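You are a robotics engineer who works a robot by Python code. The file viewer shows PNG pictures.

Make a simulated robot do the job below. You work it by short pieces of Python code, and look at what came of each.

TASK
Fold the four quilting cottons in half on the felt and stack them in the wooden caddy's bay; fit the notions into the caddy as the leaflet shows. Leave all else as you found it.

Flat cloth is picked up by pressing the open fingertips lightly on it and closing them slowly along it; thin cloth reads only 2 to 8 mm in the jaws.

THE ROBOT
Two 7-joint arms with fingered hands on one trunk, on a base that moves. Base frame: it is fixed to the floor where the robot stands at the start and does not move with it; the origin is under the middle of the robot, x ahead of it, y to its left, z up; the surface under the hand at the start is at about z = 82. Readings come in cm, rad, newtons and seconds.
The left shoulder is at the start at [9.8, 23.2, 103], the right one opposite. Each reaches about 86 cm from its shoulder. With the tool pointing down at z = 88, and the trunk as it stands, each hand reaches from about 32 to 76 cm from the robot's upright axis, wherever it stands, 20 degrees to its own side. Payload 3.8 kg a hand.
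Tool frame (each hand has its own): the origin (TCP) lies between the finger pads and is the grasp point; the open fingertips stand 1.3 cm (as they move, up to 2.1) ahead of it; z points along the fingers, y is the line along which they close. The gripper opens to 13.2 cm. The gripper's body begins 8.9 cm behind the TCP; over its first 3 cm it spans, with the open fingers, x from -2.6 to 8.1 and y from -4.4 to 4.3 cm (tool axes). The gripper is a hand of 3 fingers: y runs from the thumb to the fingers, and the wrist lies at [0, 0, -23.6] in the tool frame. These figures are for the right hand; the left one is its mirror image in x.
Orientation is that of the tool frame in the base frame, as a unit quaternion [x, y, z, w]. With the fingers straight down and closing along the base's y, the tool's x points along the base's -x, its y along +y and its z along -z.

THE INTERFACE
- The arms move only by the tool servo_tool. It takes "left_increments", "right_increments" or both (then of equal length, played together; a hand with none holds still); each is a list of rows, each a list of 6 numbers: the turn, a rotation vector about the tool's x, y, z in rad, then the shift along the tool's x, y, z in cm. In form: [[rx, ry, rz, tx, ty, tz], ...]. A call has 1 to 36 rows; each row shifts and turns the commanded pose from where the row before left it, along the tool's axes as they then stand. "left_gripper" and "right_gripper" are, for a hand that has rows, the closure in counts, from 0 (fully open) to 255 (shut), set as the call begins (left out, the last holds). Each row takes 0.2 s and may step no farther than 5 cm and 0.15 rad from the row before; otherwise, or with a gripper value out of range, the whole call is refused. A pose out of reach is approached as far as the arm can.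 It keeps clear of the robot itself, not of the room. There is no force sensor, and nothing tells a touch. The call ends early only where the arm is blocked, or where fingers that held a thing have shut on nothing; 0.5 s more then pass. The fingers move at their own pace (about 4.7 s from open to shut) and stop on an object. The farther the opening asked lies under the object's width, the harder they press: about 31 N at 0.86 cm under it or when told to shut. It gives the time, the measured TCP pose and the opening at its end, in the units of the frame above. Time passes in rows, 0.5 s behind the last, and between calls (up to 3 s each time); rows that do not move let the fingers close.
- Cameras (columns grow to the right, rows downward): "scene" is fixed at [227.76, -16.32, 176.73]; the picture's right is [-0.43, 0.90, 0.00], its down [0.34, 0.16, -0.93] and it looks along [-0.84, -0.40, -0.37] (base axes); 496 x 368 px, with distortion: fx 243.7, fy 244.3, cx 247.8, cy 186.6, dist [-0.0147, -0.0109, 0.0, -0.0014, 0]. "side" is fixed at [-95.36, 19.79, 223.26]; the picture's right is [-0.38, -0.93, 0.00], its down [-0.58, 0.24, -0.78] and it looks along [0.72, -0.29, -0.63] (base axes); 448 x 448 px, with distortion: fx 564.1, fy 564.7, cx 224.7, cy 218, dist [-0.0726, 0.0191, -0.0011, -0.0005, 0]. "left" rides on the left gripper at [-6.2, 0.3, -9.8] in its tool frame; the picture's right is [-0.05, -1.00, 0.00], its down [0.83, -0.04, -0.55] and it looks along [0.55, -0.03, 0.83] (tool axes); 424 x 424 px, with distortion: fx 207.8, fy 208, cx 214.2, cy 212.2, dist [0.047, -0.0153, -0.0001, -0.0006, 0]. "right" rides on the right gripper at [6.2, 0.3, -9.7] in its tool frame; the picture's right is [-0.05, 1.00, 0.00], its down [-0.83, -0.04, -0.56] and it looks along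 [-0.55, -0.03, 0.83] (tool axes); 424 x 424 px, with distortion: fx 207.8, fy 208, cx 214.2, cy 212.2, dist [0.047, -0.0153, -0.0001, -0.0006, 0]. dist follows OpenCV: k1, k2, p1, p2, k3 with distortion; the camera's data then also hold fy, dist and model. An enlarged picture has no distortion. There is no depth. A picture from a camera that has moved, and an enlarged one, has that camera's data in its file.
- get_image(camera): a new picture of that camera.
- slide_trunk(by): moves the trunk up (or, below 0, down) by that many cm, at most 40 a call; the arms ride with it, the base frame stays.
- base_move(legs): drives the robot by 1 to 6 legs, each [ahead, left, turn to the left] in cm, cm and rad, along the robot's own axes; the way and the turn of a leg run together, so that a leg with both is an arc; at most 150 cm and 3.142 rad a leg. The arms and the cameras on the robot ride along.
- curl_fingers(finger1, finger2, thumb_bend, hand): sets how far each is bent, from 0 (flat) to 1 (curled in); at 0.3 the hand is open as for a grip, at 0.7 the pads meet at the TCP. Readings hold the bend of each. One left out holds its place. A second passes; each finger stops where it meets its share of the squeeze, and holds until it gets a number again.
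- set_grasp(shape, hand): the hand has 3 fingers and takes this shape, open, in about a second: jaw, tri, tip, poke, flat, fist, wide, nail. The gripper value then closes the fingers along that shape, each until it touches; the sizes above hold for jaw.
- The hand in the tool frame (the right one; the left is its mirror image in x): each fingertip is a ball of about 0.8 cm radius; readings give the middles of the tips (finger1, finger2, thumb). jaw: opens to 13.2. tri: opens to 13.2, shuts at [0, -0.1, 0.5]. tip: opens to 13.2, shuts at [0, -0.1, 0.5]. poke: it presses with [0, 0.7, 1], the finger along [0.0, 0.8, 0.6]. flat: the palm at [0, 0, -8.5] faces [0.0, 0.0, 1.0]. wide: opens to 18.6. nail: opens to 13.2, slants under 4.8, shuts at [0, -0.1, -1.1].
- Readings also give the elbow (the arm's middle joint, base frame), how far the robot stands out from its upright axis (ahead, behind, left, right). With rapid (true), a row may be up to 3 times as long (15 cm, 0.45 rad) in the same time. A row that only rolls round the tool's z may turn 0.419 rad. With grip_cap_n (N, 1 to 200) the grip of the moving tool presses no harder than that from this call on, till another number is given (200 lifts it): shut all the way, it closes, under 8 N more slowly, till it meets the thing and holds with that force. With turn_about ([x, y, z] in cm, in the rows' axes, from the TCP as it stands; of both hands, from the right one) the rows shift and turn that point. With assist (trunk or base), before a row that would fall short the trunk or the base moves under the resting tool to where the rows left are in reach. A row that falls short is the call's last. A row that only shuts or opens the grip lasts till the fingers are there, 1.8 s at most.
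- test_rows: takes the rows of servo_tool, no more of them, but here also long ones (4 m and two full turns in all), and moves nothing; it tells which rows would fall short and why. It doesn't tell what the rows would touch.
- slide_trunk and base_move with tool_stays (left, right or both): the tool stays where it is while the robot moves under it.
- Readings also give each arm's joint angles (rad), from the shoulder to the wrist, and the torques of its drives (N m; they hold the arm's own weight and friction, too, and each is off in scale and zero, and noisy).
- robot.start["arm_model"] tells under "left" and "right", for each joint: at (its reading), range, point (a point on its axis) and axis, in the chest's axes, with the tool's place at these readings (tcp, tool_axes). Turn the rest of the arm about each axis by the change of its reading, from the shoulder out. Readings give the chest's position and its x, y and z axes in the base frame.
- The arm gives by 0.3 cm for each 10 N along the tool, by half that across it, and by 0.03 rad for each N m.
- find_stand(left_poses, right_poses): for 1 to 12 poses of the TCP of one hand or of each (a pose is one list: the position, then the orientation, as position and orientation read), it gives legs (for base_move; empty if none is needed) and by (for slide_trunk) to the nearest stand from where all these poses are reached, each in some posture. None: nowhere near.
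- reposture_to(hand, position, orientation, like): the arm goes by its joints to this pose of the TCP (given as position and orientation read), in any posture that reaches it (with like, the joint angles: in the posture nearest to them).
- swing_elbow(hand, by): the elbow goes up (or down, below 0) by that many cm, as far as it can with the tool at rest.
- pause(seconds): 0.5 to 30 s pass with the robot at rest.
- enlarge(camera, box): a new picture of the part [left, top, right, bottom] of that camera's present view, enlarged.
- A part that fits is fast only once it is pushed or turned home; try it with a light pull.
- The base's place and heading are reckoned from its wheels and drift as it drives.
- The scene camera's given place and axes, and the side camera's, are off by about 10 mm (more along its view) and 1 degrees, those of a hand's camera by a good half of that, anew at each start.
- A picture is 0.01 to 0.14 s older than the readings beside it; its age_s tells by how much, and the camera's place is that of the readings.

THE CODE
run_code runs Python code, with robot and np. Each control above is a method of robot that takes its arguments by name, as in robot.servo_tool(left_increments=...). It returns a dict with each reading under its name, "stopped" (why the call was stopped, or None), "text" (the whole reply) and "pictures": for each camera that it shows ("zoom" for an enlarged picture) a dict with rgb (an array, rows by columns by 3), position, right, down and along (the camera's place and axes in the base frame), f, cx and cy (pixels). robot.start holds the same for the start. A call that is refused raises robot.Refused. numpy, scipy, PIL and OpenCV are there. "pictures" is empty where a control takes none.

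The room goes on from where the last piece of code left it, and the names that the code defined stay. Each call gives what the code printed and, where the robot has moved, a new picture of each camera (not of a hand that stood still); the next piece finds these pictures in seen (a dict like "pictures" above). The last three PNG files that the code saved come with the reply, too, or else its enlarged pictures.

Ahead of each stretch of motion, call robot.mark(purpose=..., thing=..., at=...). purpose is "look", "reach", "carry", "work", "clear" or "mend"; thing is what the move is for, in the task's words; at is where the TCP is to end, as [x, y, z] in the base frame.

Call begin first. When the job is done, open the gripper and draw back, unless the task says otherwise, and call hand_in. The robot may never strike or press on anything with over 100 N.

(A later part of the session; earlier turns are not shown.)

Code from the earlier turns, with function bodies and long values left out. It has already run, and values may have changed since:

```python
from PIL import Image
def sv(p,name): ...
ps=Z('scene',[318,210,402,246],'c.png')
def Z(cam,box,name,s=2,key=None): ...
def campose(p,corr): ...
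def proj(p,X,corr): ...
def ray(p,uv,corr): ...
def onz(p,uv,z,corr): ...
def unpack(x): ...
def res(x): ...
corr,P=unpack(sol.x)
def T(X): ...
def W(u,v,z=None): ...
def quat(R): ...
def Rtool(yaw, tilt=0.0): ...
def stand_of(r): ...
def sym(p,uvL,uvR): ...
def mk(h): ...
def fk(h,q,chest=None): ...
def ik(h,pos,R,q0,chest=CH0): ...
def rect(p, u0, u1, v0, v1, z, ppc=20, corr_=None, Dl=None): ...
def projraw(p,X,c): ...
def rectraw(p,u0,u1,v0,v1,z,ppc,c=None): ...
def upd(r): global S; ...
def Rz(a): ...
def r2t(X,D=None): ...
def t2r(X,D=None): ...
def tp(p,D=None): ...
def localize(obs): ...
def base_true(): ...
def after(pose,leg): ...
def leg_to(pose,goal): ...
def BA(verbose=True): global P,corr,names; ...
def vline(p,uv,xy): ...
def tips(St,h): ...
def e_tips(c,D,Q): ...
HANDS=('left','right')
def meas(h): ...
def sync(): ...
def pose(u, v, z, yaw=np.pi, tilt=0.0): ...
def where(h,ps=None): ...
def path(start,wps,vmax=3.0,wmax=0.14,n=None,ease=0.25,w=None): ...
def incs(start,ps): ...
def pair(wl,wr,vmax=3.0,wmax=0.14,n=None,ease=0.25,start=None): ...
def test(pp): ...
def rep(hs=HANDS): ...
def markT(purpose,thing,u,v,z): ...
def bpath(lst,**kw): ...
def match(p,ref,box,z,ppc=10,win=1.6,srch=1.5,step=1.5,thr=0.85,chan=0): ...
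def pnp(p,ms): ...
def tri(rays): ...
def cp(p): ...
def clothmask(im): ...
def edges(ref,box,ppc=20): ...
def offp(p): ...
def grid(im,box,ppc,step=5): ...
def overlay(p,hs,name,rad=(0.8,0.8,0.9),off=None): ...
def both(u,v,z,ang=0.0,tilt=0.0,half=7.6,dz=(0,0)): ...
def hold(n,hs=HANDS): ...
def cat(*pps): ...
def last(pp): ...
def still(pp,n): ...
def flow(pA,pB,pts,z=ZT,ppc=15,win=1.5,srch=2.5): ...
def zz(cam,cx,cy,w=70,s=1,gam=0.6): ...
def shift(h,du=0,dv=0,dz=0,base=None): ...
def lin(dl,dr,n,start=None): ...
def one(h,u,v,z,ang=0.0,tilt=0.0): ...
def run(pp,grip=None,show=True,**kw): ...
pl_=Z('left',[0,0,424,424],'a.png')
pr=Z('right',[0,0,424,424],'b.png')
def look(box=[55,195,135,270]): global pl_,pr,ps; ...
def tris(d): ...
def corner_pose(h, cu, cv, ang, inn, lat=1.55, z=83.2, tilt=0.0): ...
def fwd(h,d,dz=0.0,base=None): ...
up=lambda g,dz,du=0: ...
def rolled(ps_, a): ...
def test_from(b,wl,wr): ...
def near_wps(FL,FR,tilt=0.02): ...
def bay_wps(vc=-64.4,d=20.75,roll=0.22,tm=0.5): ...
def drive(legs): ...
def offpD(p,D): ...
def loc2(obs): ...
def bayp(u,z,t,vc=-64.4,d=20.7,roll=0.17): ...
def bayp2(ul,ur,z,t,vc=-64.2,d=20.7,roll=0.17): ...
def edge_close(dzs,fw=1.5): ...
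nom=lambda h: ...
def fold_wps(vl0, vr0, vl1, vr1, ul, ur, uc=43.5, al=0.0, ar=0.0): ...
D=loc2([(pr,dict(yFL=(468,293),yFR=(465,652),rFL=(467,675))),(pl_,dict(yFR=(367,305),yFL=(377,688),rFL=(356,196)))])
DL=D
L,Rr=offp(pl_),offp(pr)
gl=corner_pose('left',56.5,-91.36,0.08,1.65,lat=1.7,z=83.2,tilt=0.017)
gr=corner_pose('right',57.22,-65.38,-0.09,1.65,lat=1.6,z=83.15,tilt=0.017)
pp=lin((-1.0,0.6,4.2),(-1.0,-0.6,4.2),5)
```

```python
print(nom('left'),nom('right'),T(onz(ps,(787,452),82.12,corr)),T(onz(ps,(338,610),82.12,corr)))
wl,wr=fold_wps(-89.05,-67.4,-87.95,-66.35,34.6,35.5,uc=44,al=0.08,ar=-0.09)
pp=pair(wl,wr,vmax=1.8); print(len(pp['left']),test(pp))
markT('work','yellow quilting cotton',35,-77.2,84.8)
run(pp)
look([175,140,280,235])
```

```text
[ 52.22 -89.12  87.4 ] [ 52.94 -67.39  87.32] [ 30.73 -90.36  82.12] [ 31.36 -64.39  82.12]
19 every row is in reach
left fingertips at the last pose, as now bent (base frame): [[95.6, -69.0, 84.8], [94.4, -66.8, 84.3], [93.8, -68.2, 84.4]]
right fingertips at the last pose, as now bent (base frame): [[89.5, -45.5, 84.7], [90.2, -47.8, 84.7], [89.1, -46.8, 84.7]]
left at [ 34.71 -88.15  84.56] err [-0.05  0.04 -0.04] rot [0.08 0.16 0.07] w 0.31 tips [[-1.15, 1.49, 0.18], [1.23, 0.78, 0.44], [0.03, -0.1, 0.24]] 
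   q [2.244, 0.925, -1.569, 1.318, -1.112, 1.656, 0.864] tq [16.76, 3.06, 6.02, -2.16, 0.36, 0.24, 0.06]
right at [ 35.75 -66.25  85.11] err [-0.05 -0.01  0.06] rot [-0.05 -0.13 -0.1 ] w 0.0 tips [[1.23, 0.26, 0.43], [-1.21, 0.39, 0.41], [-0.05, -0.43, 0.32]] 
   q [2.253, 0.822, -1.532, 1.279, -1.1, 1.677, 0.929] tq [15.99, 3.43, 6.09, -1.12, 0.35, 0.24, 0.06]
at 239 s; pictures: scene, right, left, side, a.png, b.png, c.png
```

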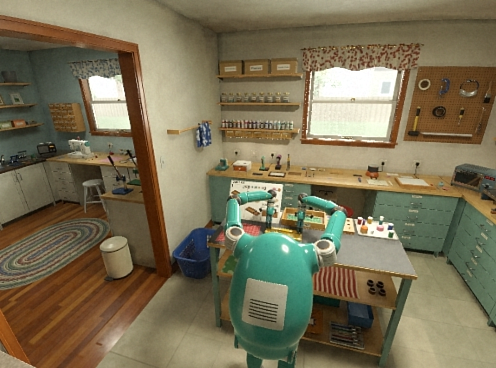

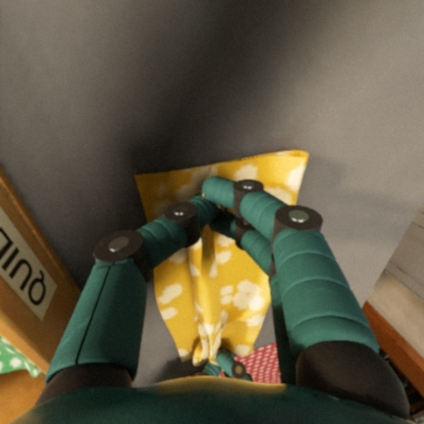

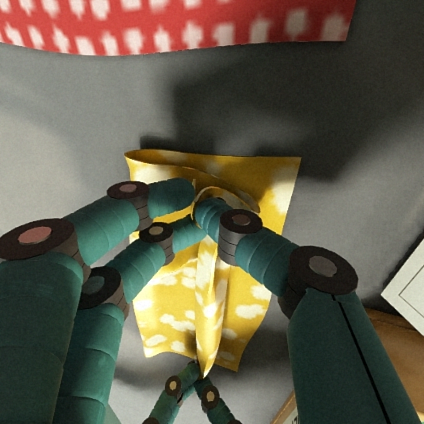

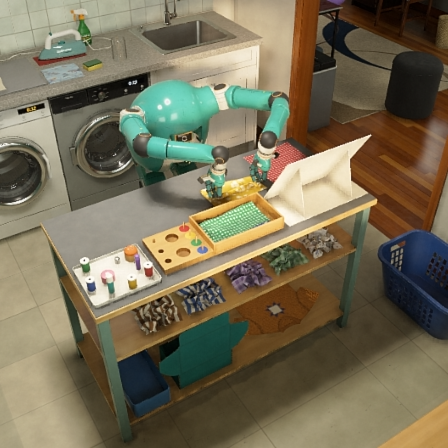

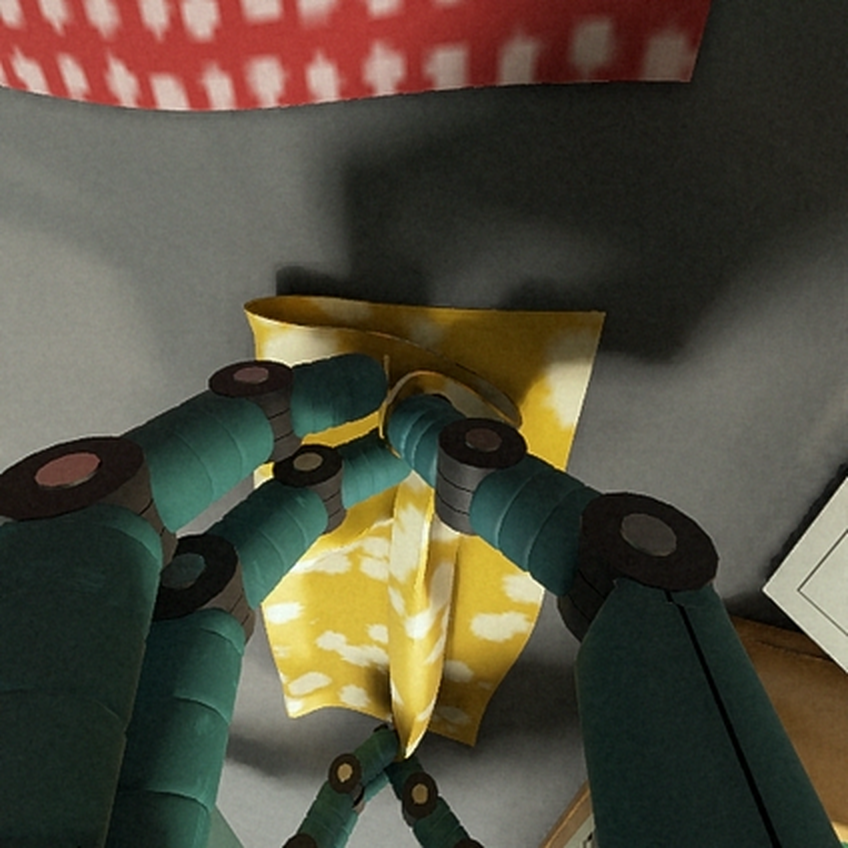

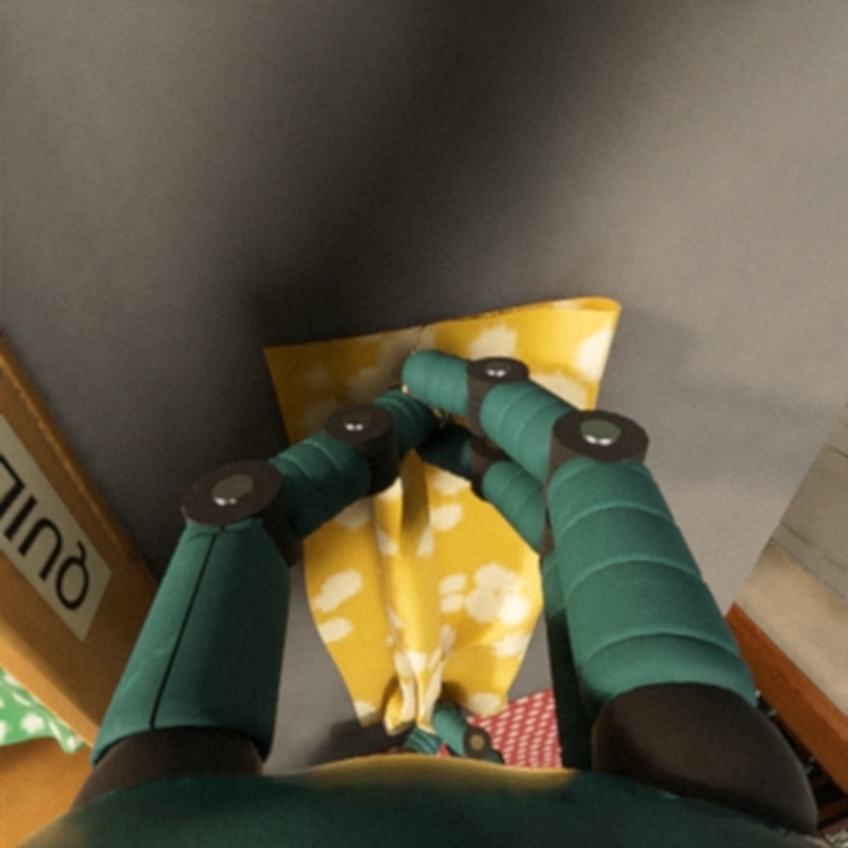

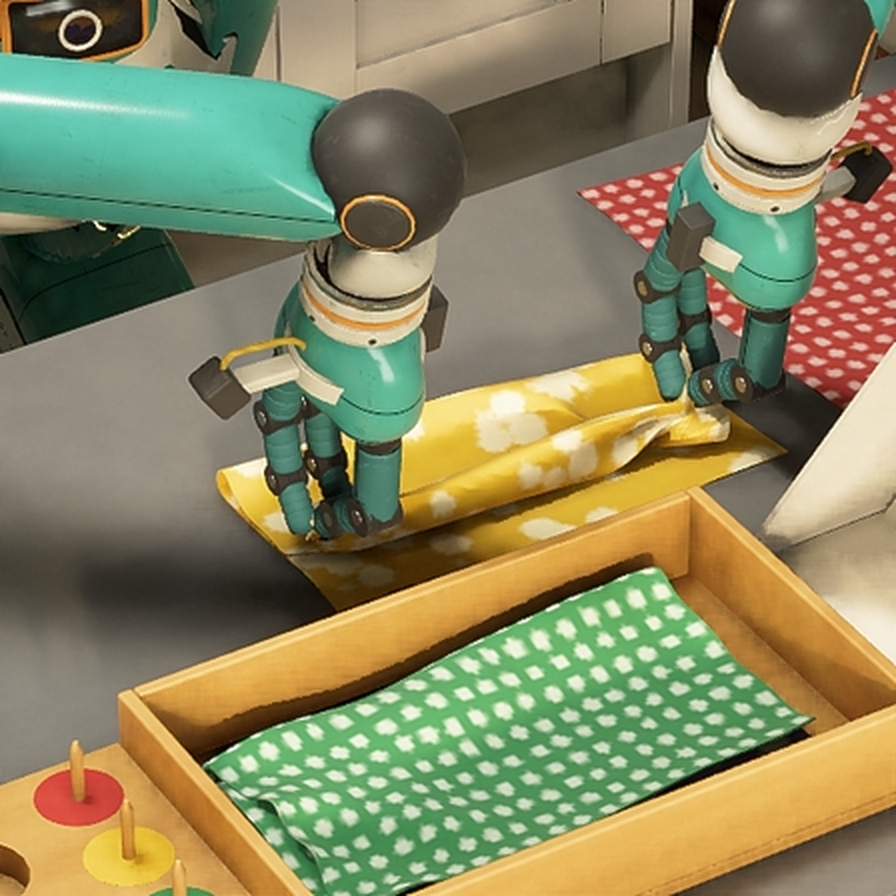

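```python
L,Rr=offp(pl_),offp(pr)
o=tris(dict(cr=dict(r=(621,305),s=(217,478),l=(288,716)),br=dict(r=(264,348),l=(474,745)),bl=dict(l=(606,313),s=(787,452))))
for z in (83,83.5,84): print('crease left',T(onz(L,(245,307),z,corr)),proj(Rr,onz(L,(245,307),z,corr),corr),proj(ps,onz(L,(245,307),z,corr),corr))
for uv in [(420,408),(500,383),(580,368),(640,353)]: print(uv,T(onz(ps,uv,83.4,corr)))
p,im=zz('left',210,195,130); Image.fromarray(im).resize((848,848),Image.LANCZOS).save('a.png')
p,im=zz('side',250,183,30); Image.fromarray(im).resize((848,848),Image.LANCZOS).save('b.png')
p,im=zz('right',210,345,70); Image.fromarray(im).resize((848,848),Image.LANCZOS).save('c.png')
```

```text
cr [ 42.48 -64.17  83.59] [0.33, 0.29, 0.07]
br [ 31.19 -64.61  82.06] [0.03, 0.03]
bl [ 30.62 -90.43  82.13] [0.12, 0.12]
crease left [ 40.29 -89.69  83.  ] [507.26 683.58] [670.35 350.48]
crease left [ 39.9  -89.89  83.5 ] [504.8  694.74] [678.16 344.9 ]
crease left [ 39.51 -90.09  84.  ] [502.28 706.2 ] [685.99 339.3 ]
(420, 408) [ 42.19 -75.71  83.4 ]
(500, 383) [ 41.94 -80.34  83.4 ]
(580, 368) [ 40.92 -84.54  83.4 ]
(640, 353) [ 40.44 -87.9   83.4 ]
at 239 s; pictures: a.png, b.png, c.png
```

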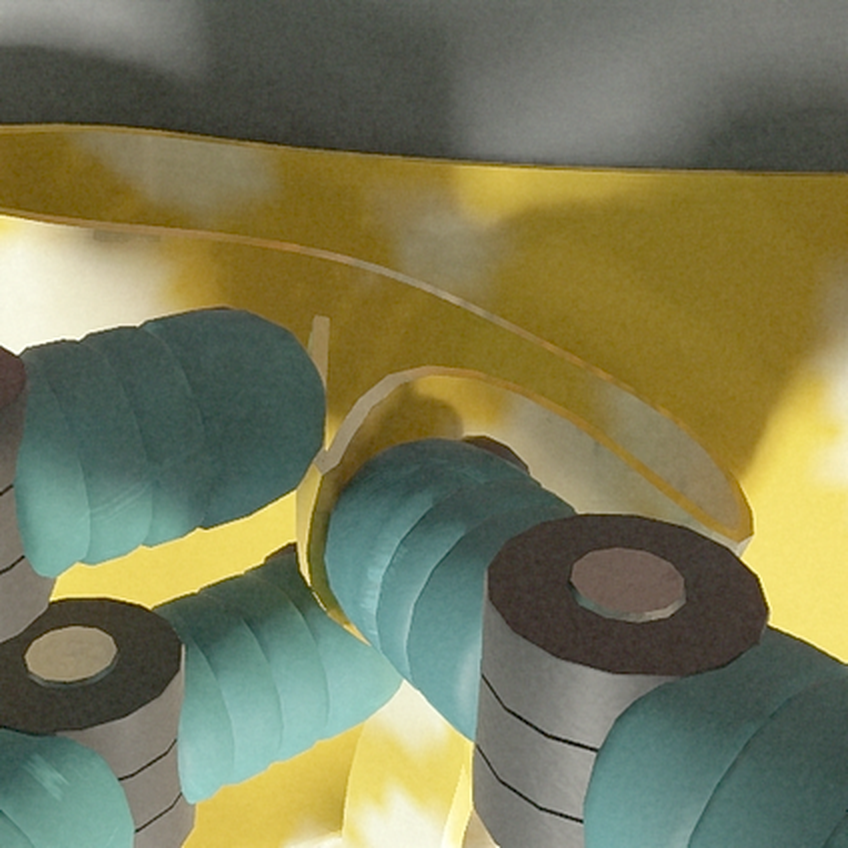

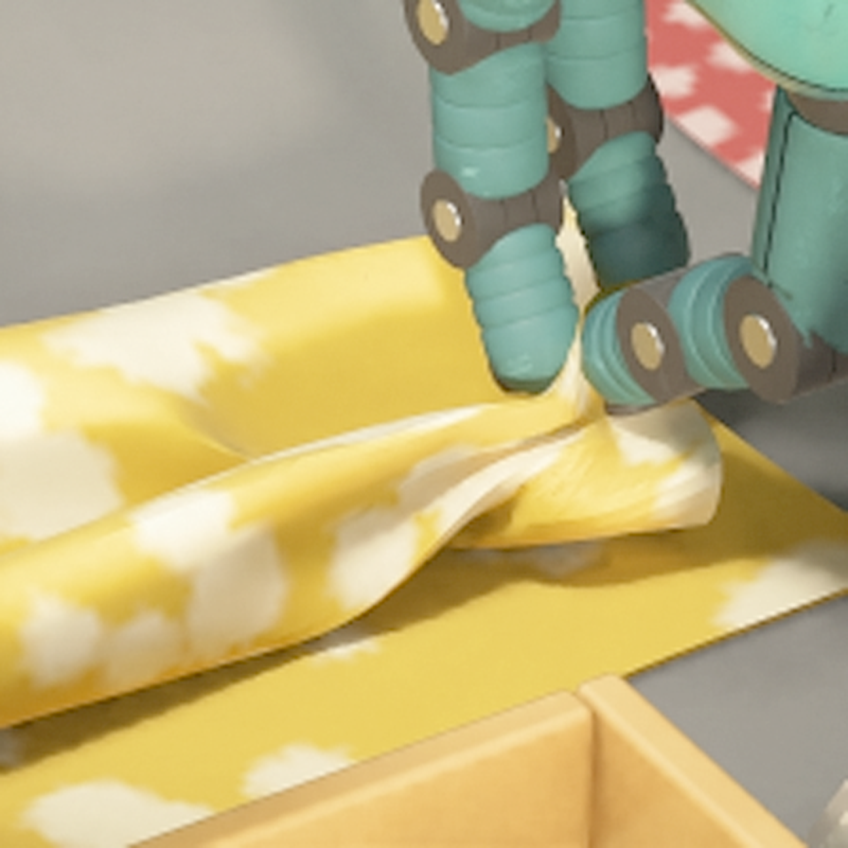

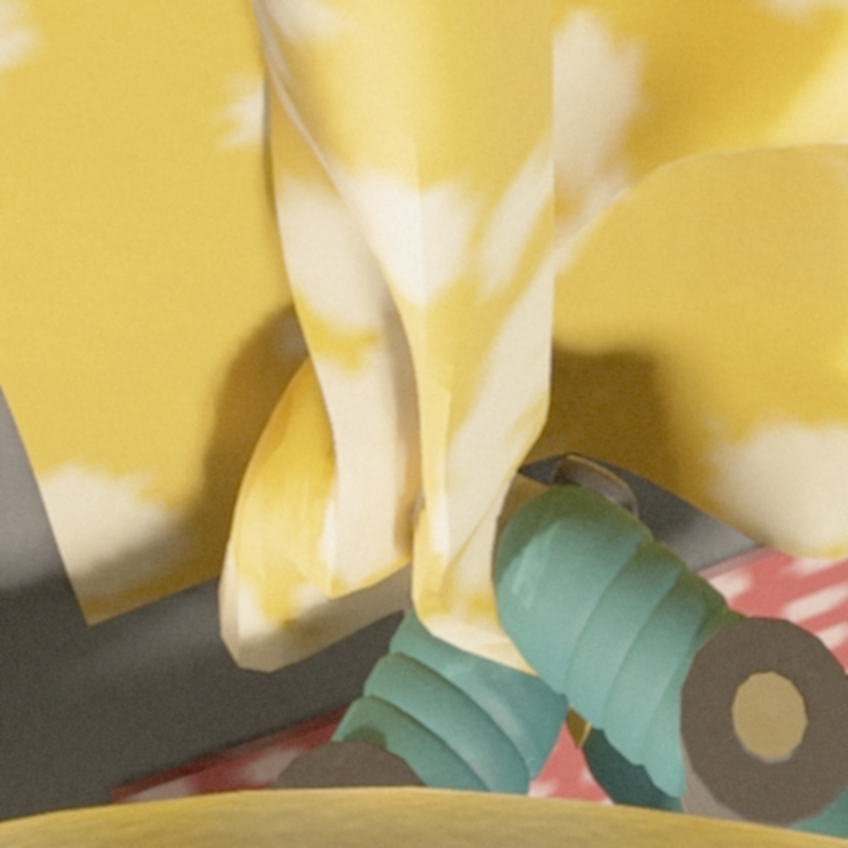

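```python
wl=[one('left',36.5,-87.95,88.3,0,-0.45),one('left',40.0,-87.95,92.0,0,-0.58)]
wr=[one('right',37.2,-66.45,88.0,0,-0.3),one('right',40.6,-66.45,91.3,0,-0.32)]
pp=pair(wl,wr,vmax=1.6); t=test(pp); print(len(pp['left']),t)
print(test({'left':[one('left',35,-87.95,85,0,-0.6)],'right':[one('right',35.5,-66.4,85,0,-0.3)]}))
assert 'every row' in t
markT('mend','yellow quilting cotton',40.3,-77.2,91.7)
run(pp)
look([175,140,280,235])
```

```text
8 every row is in reach
left fingertips at the last pose, as now bent (base frame): [[100.7, -67.7, 92.4], [99.7, -65.5, 91.8], [99.1, -66.8, 91.6]]
right fingertips at the last pose, as now bent (base frame): [[94.4, -44.3, 91.3], [95.1, -46.6, 91.3], [94.0, -45.6, 91.2]]
every row is in reach
left fingertips at the last pose, as now bent (base frame): [[95.8, -68.9, 85.5], [94.8, -66.7, 84.8], [94.2, -68.1, 84.6]]
right fingertips at the last pose, as now bent (base frame): [[89.4, -45.5, 85.0], [90.1, -47.8, 85.0], [89.1, -46.9, 84.9]]
left at [ 40.14 -88.18  91.75] err [-0.01  0.02 -0.05] rot [-0.02  0.21 -0.06] w 0.31 tips [[-1.16, 1.65, 0.12], [1.23, 0.78, 0.44], [0.03, -0.1, 0.24]] 
   q [2.353, 0.899, -1.635, 1.216, -0.805, 1.918, 0.859] tq [16.29, 2.5, 5.43, -3.44, 0.53, 0.41, 0.1]
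right at [ 40.9  -66.31  91.61] err [-0.01  0.04  0.06] rot [ 0.04  0.27 -0.19] w 0.0 tips [[1.23, 0.26, 0.43], [-1.21, 0.39, 0.41], [-0.05, -0.43, 0.32]] 
   q [2.349, 0.915, -1.478, 1.456, -0.988, 1.758, 1.073] tq [15.05, 2.81, 6.13, -1.12, 0.33, 0.25, 0.12]
at 241 s; pictures: scene, right, left, side, a.png, b.png, c.png
```

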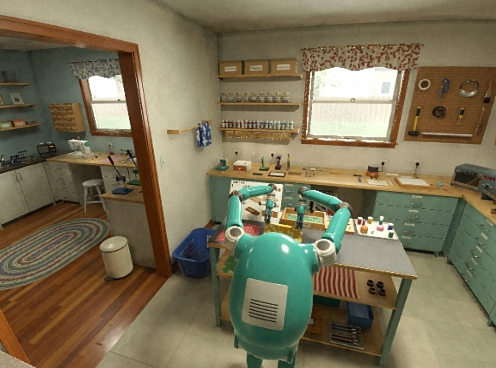

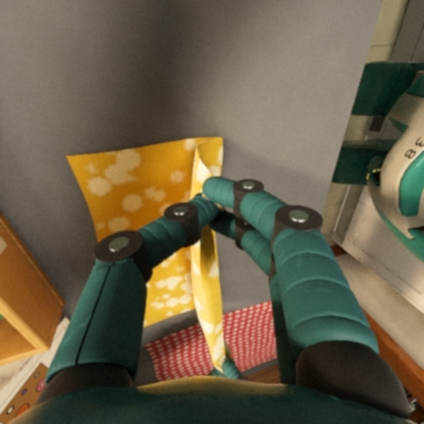

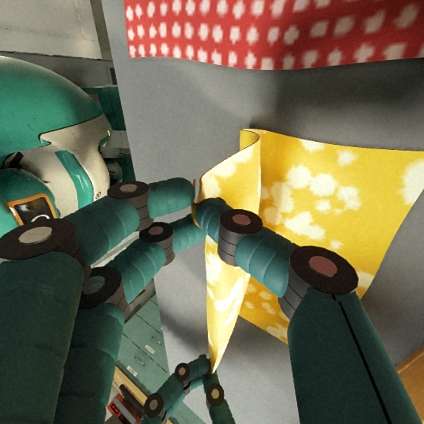

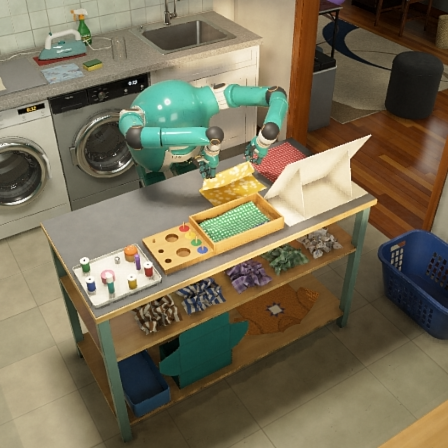

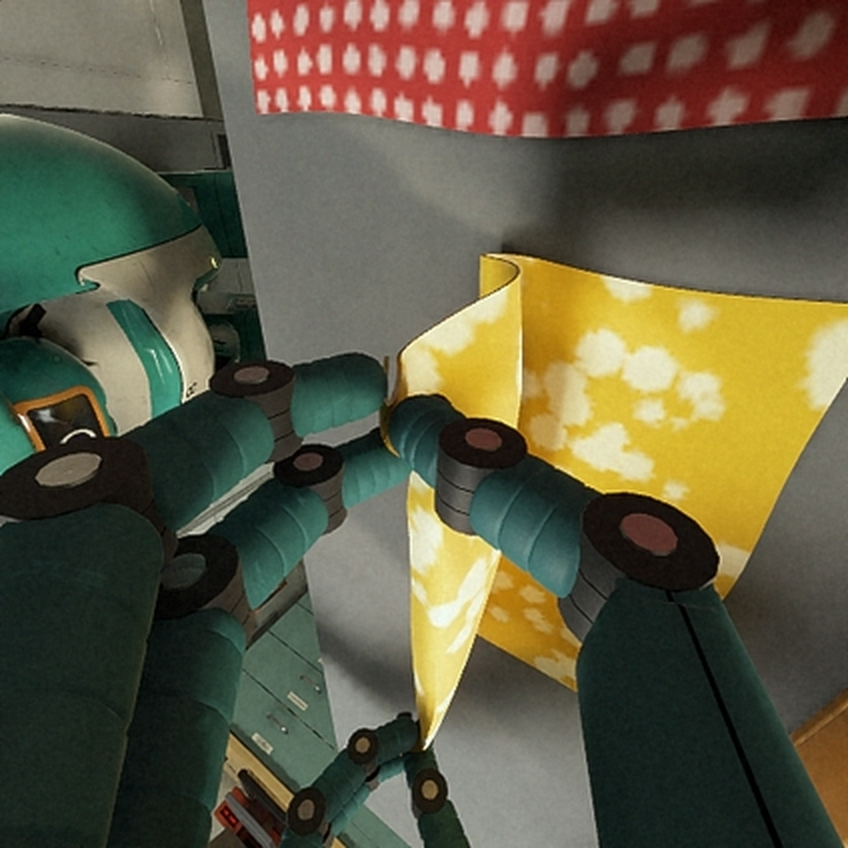

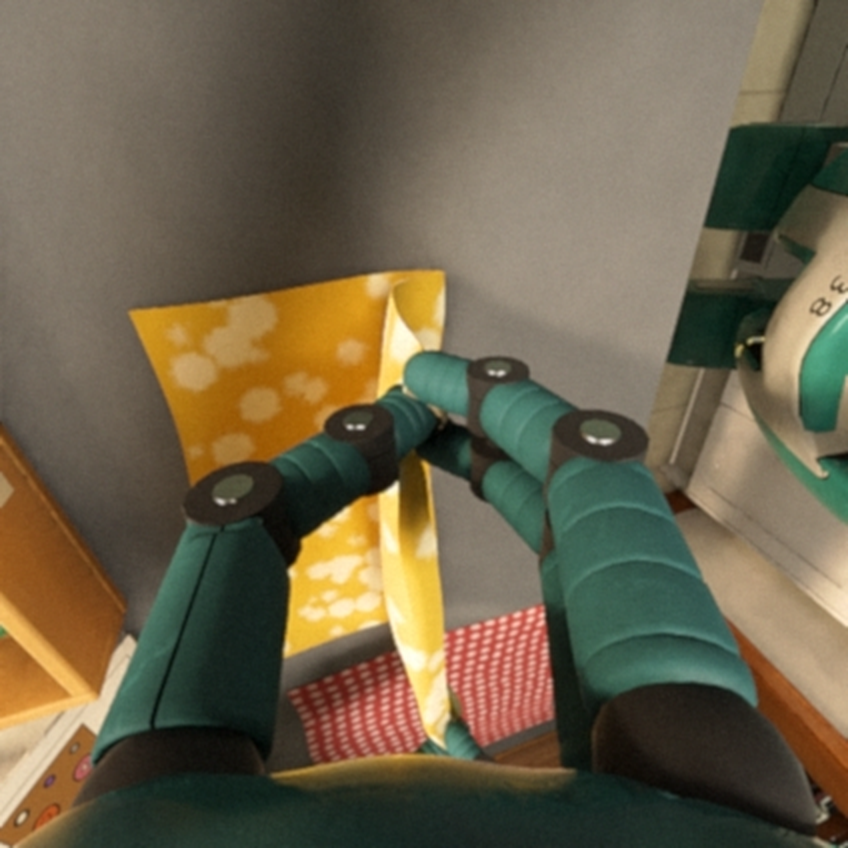

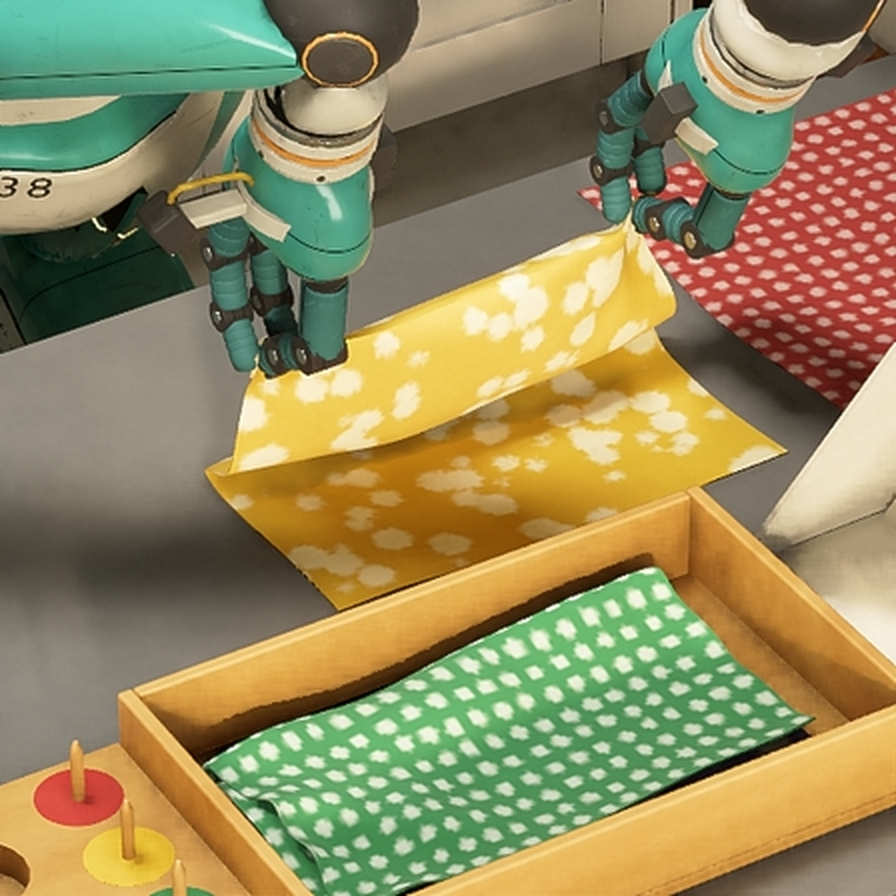

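```python
L,Rr=offp(pl_),offp(pr)
o=tris(dict(cr=dict(r=(444,269),s=(205,469)),bend_r=dict(r=(392,288),s=(228,473)),bend_l=dict(l=(521,272),s=(675,305)),bl=dict(r=(285,658),s=(787,452))))
for z in (82.5,83,83.5,84): X=onz(L,(481,256),z,corr); print('crease left',T(X),proj(ps,X,corr))
p,im=zz('left',235,160,90); Image.fromarray(im).resize((848,848),Image.LANCZOS).save('a.png')
```

```text
cr [ 44.63 -64.59  82.33] [0.02, 0.02]
bend_r [ 41.77 -64.5   83.91] [0.17, 0.17]
bend_l [ 40.49 -90.28  85.34] [0.24, 0.24]
bl [ 31.14 -90.74  81.94] [0.18, 0.18]
crease left [ 43.14 -90.09  82.5 ] [645.7  329.88]
crease left [ 42.91 -90.2   83.  ] [650.28 323.41]
crease left [ 42.67 -90.31  83.5 ] [654.87 316.93]
crease left [ 42.43 -90.42  84.  ] [659.49 310.42]
at 241 s; pictures: a.png
```

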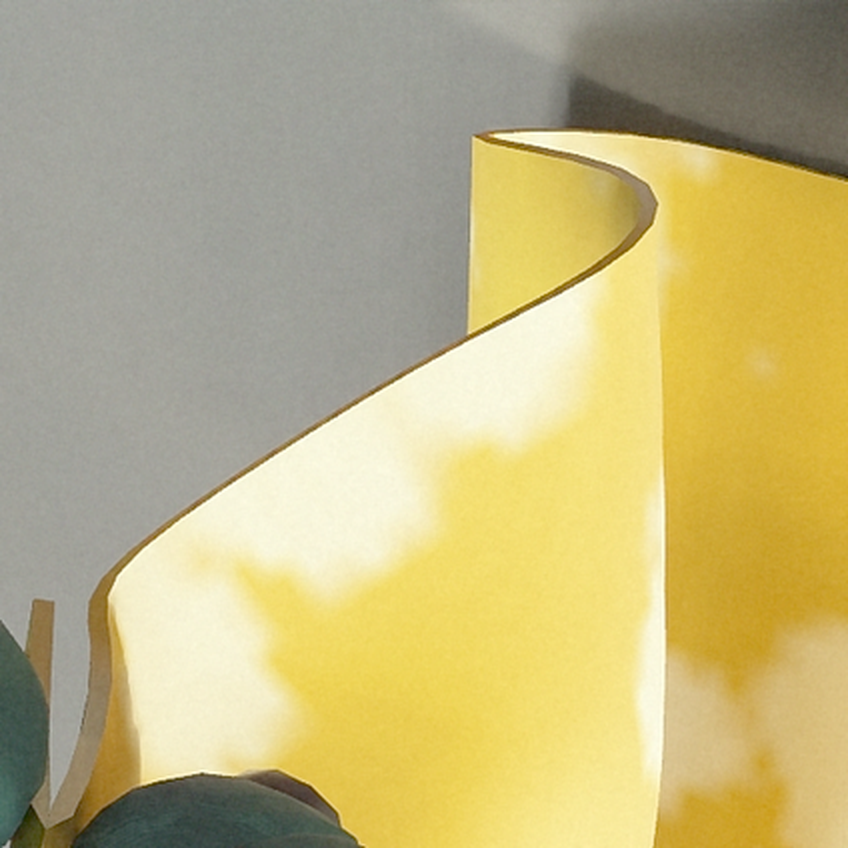

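```python
wl=[one('left',37.2,-87.95,91.1,0,-0.6),one('left',34.6,-87.95,88.3,0,-0.62),one('left',33.5,-87.95,85.3,0,-0.62)]
wr=[one('right',37.6,-66.45,90.8,0,-0.4),one('right',35.0,-66.4,88.1,0,-0.48),one('right',34.0,-66.4,85.1,0,-0.5)]
pp=pair(wl,wr,vmax=1.4); t=test(pp); print(len(pp['left']),t)
assert 'every row' in t
markT('work','yellow quilting cotton',33.8,-77.2,85.2)
run(pp)
look([175,140,280,235])
```

```text
11 every row is in reach
left fingertips at the last pose, as now bent (base frame): [[94.5, -69.3, 85.8], [93.4, -67.1, 85.1], [92.8, -68.5, 84.9]]
right fingertips at the last pose, as now bent (base frame): [[88.0, -45.9, 85.2], [88.7, -48.2, 85.2], [87.7, -47.2, 85.0]]
left at [ 33.65 -88.11  85.1 ] err [-0.02  0.09  0.  ] rot [-0.11  0.27 -0.17] w 0.31 tips [[-1.16, 1.65, 0.12], [1.23, 0.78, 0.44], [0.03, -0.1, 0.24]] 
   q [2.234, 0.614, -1.742, 0.654, -0.871, 1.998, 0.532] tq [18.62, 4.27, 3.15, -3.09, 0.37, 0.46, 0.11]
right at [ 34.29 -66.26  85.4 ] err [-0.02  0.03  0.05] rot [ 0.18  0.44 -0.05] w 0.0 tips [[1.23, 0.26, 0.43], [-1.21, 0.39, 0.41], [-0.05, -0.5, 0.26]] 
   q [2.217, 0.625, -1.534, 0.831, -1.023, 1.922, 0.721] tq [17.34, 4.38, 4.57, -0.79, 0.27, 0.33, 0.12]
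at 244 s; pictures: scene, right, left, side, a.png, b.png, c.png
```

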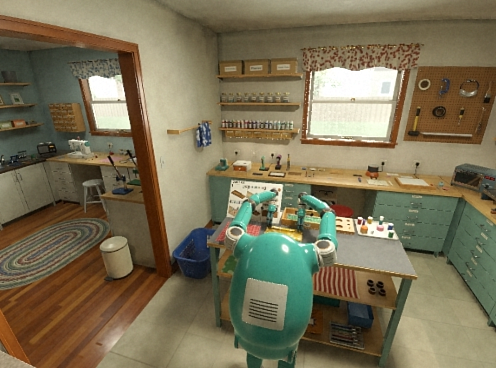

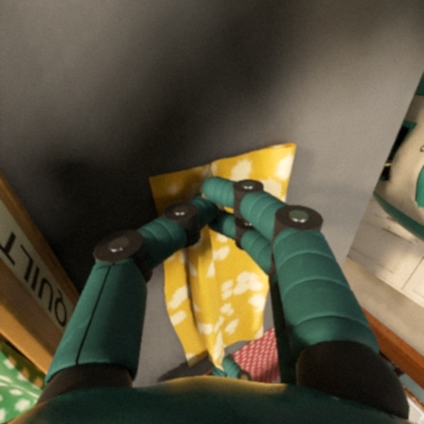

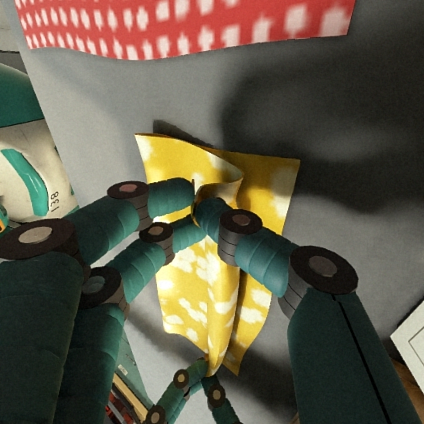

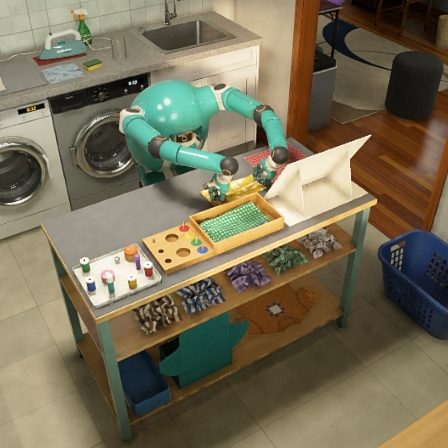

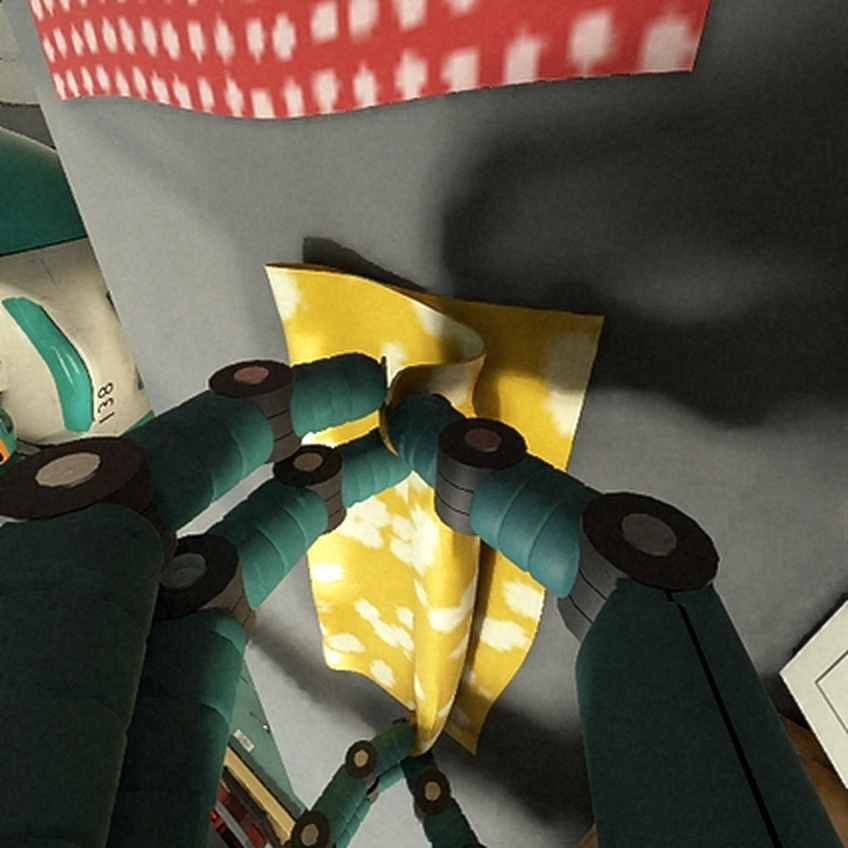

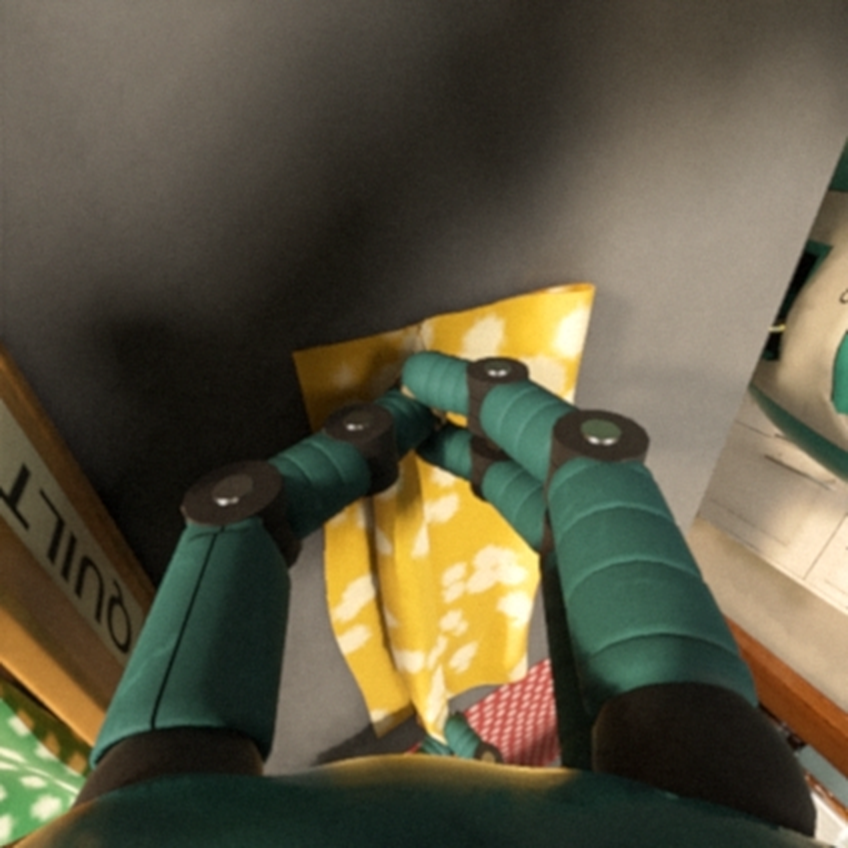

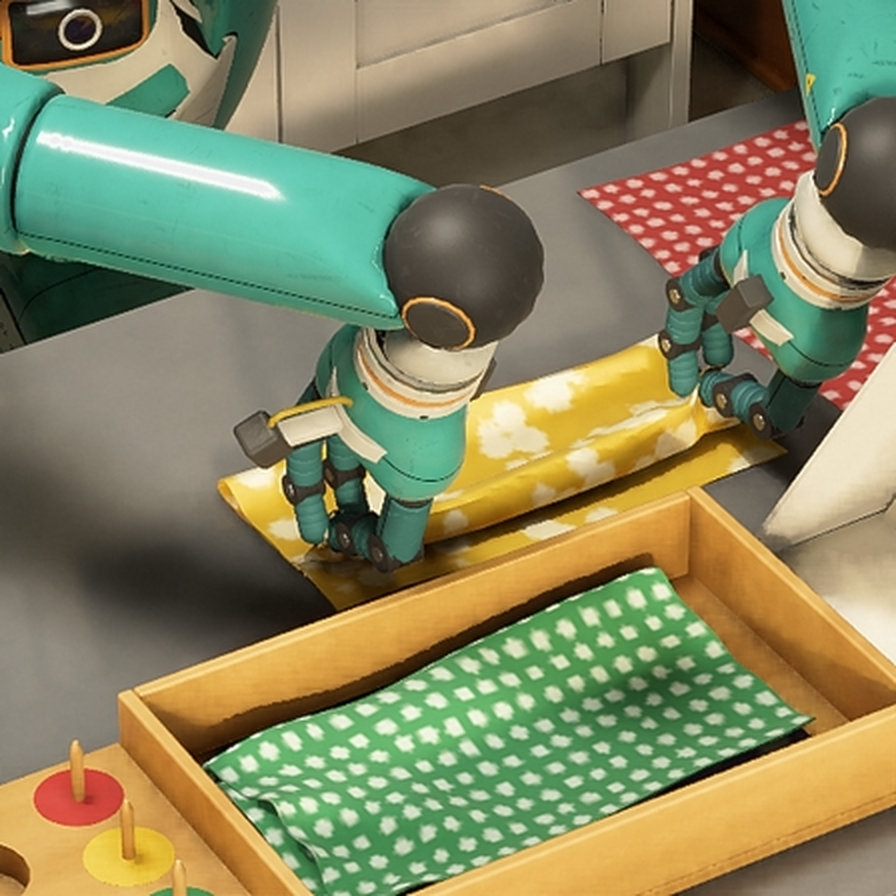

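```python
L,Rr=offp(pl_),offp(pr)
o=tris(dict(cr=dict(r=(596,288),s=(218,483),l=(327,668)),cl=dict(l=(264,264),r=(526,676)),bl=dict(l=(604,317),s=(787,452)),br=dict(r=(292,353),l=(476,755))))
for uv in [(480,393),(580,366),(640,343)]: print(uv,T(onz(ps,uv,83.4,corr)))
```

```text
cr [ 41.81 -64.03  83.56] [0.48, 0.27, 0.35]
cl [ 40.73 -90.42  84.01] [0.23, 0.23]
bl [ 30.53 -90.44  82.1 ] [0.19, 0.19]
br [ 31.02 -64.74  82.06] [0.18, 0.18]
(480, 393) [ 41.72 -79.    83.4 ]
(580, 366) [ 41.07 -84.64  83.4 ]
(640, 343) [ 41.2 -88.4  83.4]
at 244 s; pictures: none, as the robot has not moved
```

```python
pp=pair([one('left',35.0,-87.95,85.5,0,-0.62)],[one('right',35.1,-66.4,85.3,0,-0.5)],vmax=0.8); run(pp)
markT('clear','yellow quilting cotton',37.5,-77.2,89)
wl=[one('left',34.2,-87.95,86.3,0,-0.5),one('left',34.2,-87.95,88.0,0,-0.28),one('left',37.5,-88.1,89.2,0,-0.02)]
wr=[one('right',34.4,-66.4,86.1,0,-0.4),one('right',34.4,-66.4,87.9,0,-0.22),one('right',37.7,-66.3,89.2,0,-0.02)]
pp=cat(hold(4),pair(wl,wr,vmax=1.3)); print(len(pp['left']))
run(pp,194)
look([175,140,280,235])
```

```text
left at [ 35.16 -88.19  85.29] err [ 0.    0.01 -0.01] rot [ 0.08 -0.02 -0.13] w 0.31 tips [[-1.16, 1.65, 0.12], [1.23, 0.78, 0.44], [0.03, -0.1, 0.24]] 
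   q [2.244, 0.691, -1.73, 0.817, -0.85, 1.955, 0.611] tq [17.49, 3.16, 4.29, -3.63, 0.46, 0.62, 0.02]
right at [ 35.33 -66.27  85.59] err [-0.07  0.01  0.04] rot [-0.31  0.22 -0.02] w 0.0 tips [[1.23, 0.26, 0.43], [-1.21, 0.39, 0.41], [-0.05, -0.5, 0.26]] 
   q [2.215, 0.67, -1.522, 0.929, -1.007, 1.899, 0.771] tq [17.46, 4.21, 5.25, -0.56, 0.36, 0.37, 0.17]
12
left at [ 37.57 -88.23  89.  ] err [-0.1  0.1  0. ] rot [-0.02 -0.08 -0.07] w 3.23 tips [[-1.17, 2.38, 0.45], [1.2, 2.36, 0.53], [-0.03, -2.5, 0.51]] 
   q [2.519, 1.103, -1.765, 1.719, -1.141, 1.415, 1.054] tq [13.51, 0.32, 5.87, -3.76, 0.23, 0.13, 0.01]
right at [ 37.99 -66.14  89.51] err [-0.02  0.05  0.06] rot [-0.14  0.05  0.02] w 3.14 tips [[1.21, 2.34, 0.62], [-1.27, 2.39, 0.48], [-0.04, -2.49, 0.41]] 
   q [2.381, 0.993, -1.524, 1.66, -1.216, 1.539, 1.154] tq [14.0, 2.45, 6.83, -1.52, 0.15, 0.09, 0.11]
at 248 s; pictures: scene, right, left, side, a.png, b.png, c.png
```

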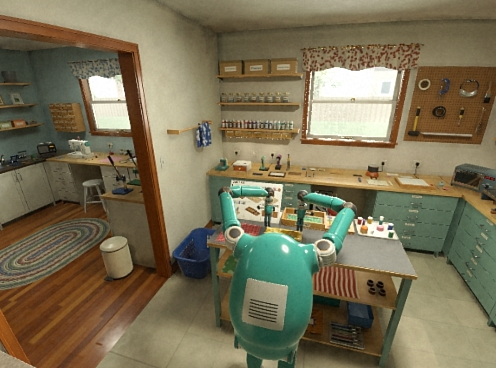

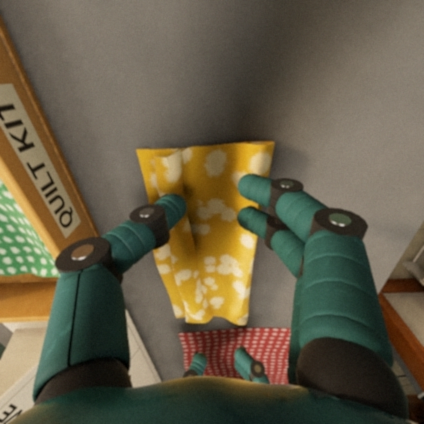

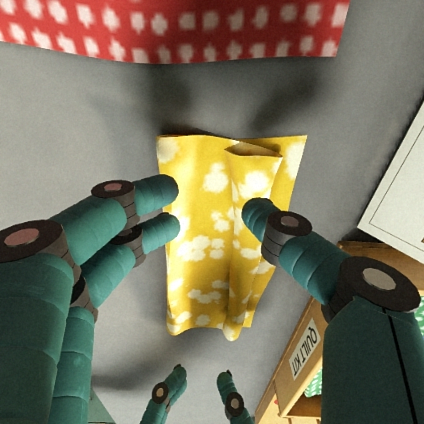

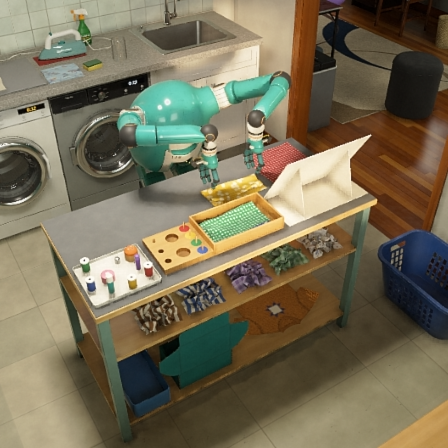

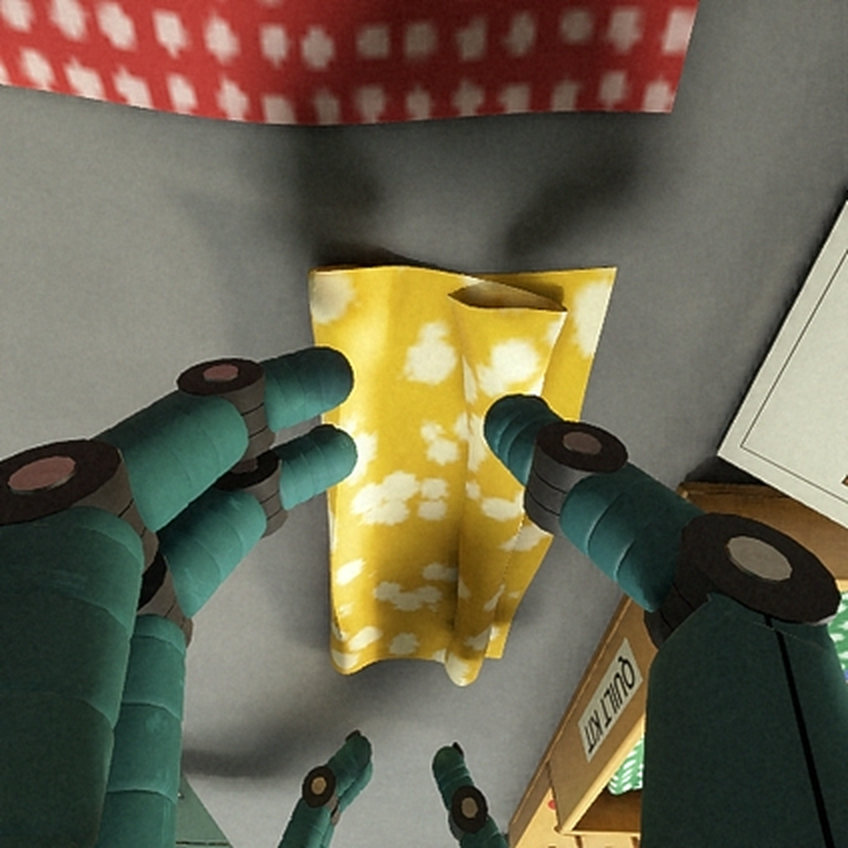

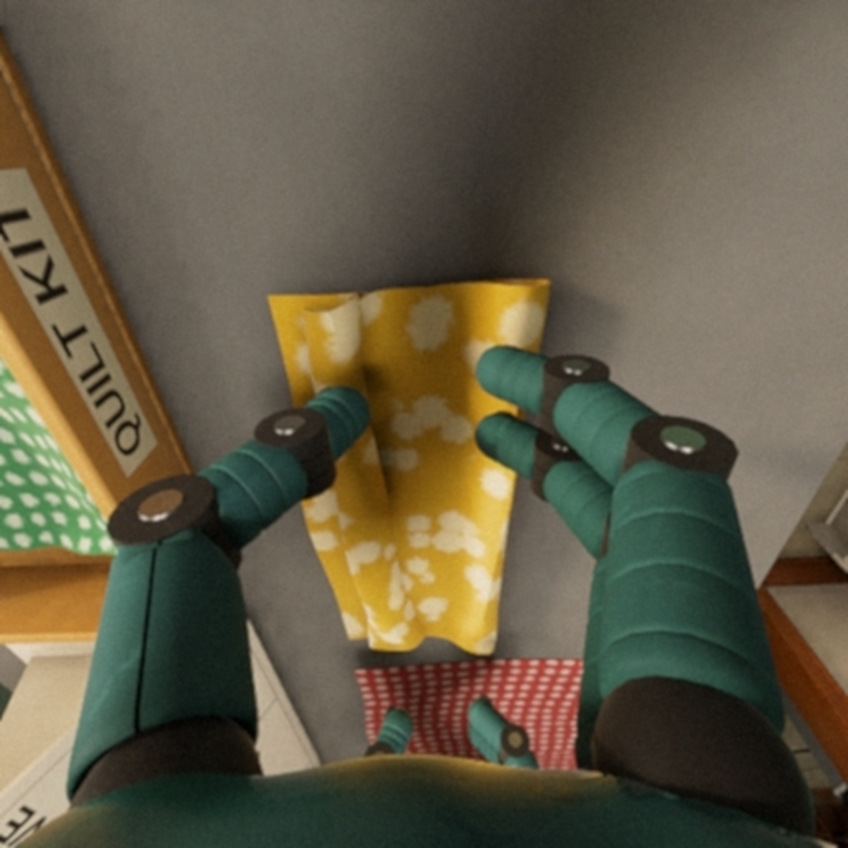

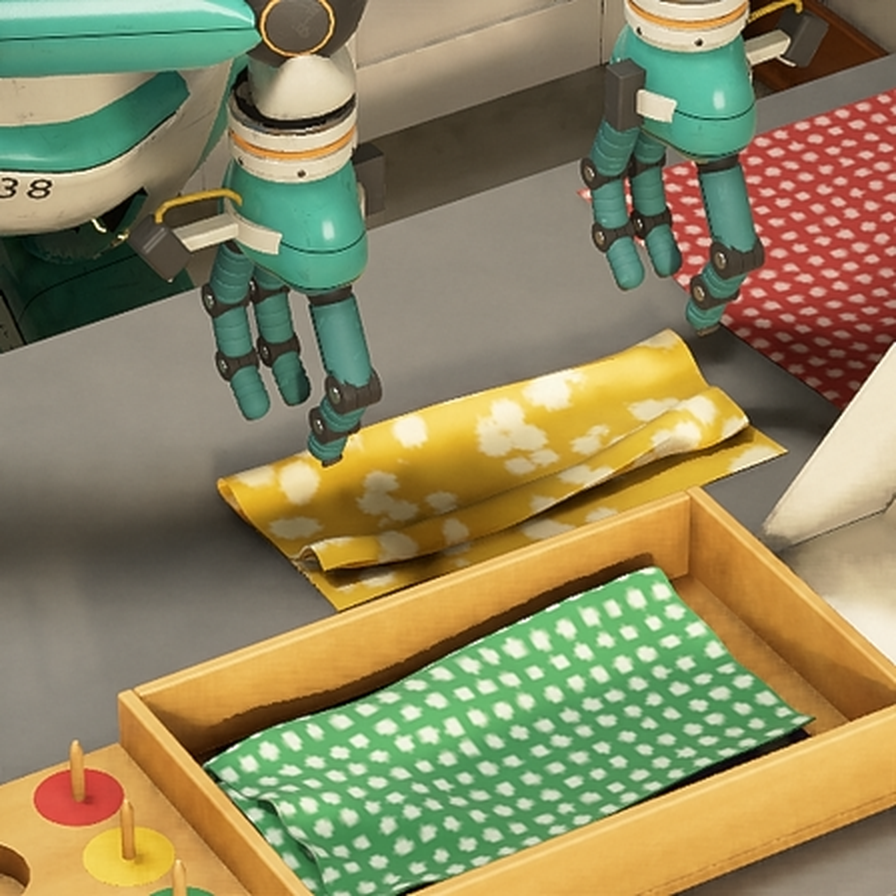

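```python
L,Rr=offp(pl_),offp(pr)
o=tris(dict(cr=dict(r=(551,280),s=(219,483),l=(335,668)),cl=dict(l=(309,272),r=(494,655),s=(675,332)),hl=dict(l=(447,295),s=(712,387)),fl=dict(l=(568,311),s=(748,420)),fr=dict(r=(303,309),s=(322,570)),hr=dict(r=(360,293),s=(300,556))))
p,im=zz('left',250,170,90); Image.fromarray(im).resize((848,848),Image.LANCZOS).save('a.png')
p,im=zz('right',170,170,80); Image.fromarray(im).resize((848,848),Image.LANCZOS).save('b.png')
p,im=zz('side',213,201,24); Image.fromarray(im).resize((848,848),Image.LANCZOS).save('c.png')
```

```text
cr [ 42.63 -64.22  82.96] [0.21, 0.11, 0.13]
cl [ 41.17 -90.4   83.66] [0.12, 0.21, 0.26]
hl [ 36.57 -89.62  82.96] [0.11, 0.11]
fl [ 32.49 -89.24  83.44] [0.09, 0.09]
fr [ 33.03 -64.61  83.43] [0.09, 0.09]
hr [ 35.22 -64.47  82.85] [0.08, 0.08]
at 248 s; pictures: a.png, b.png, c.png
```

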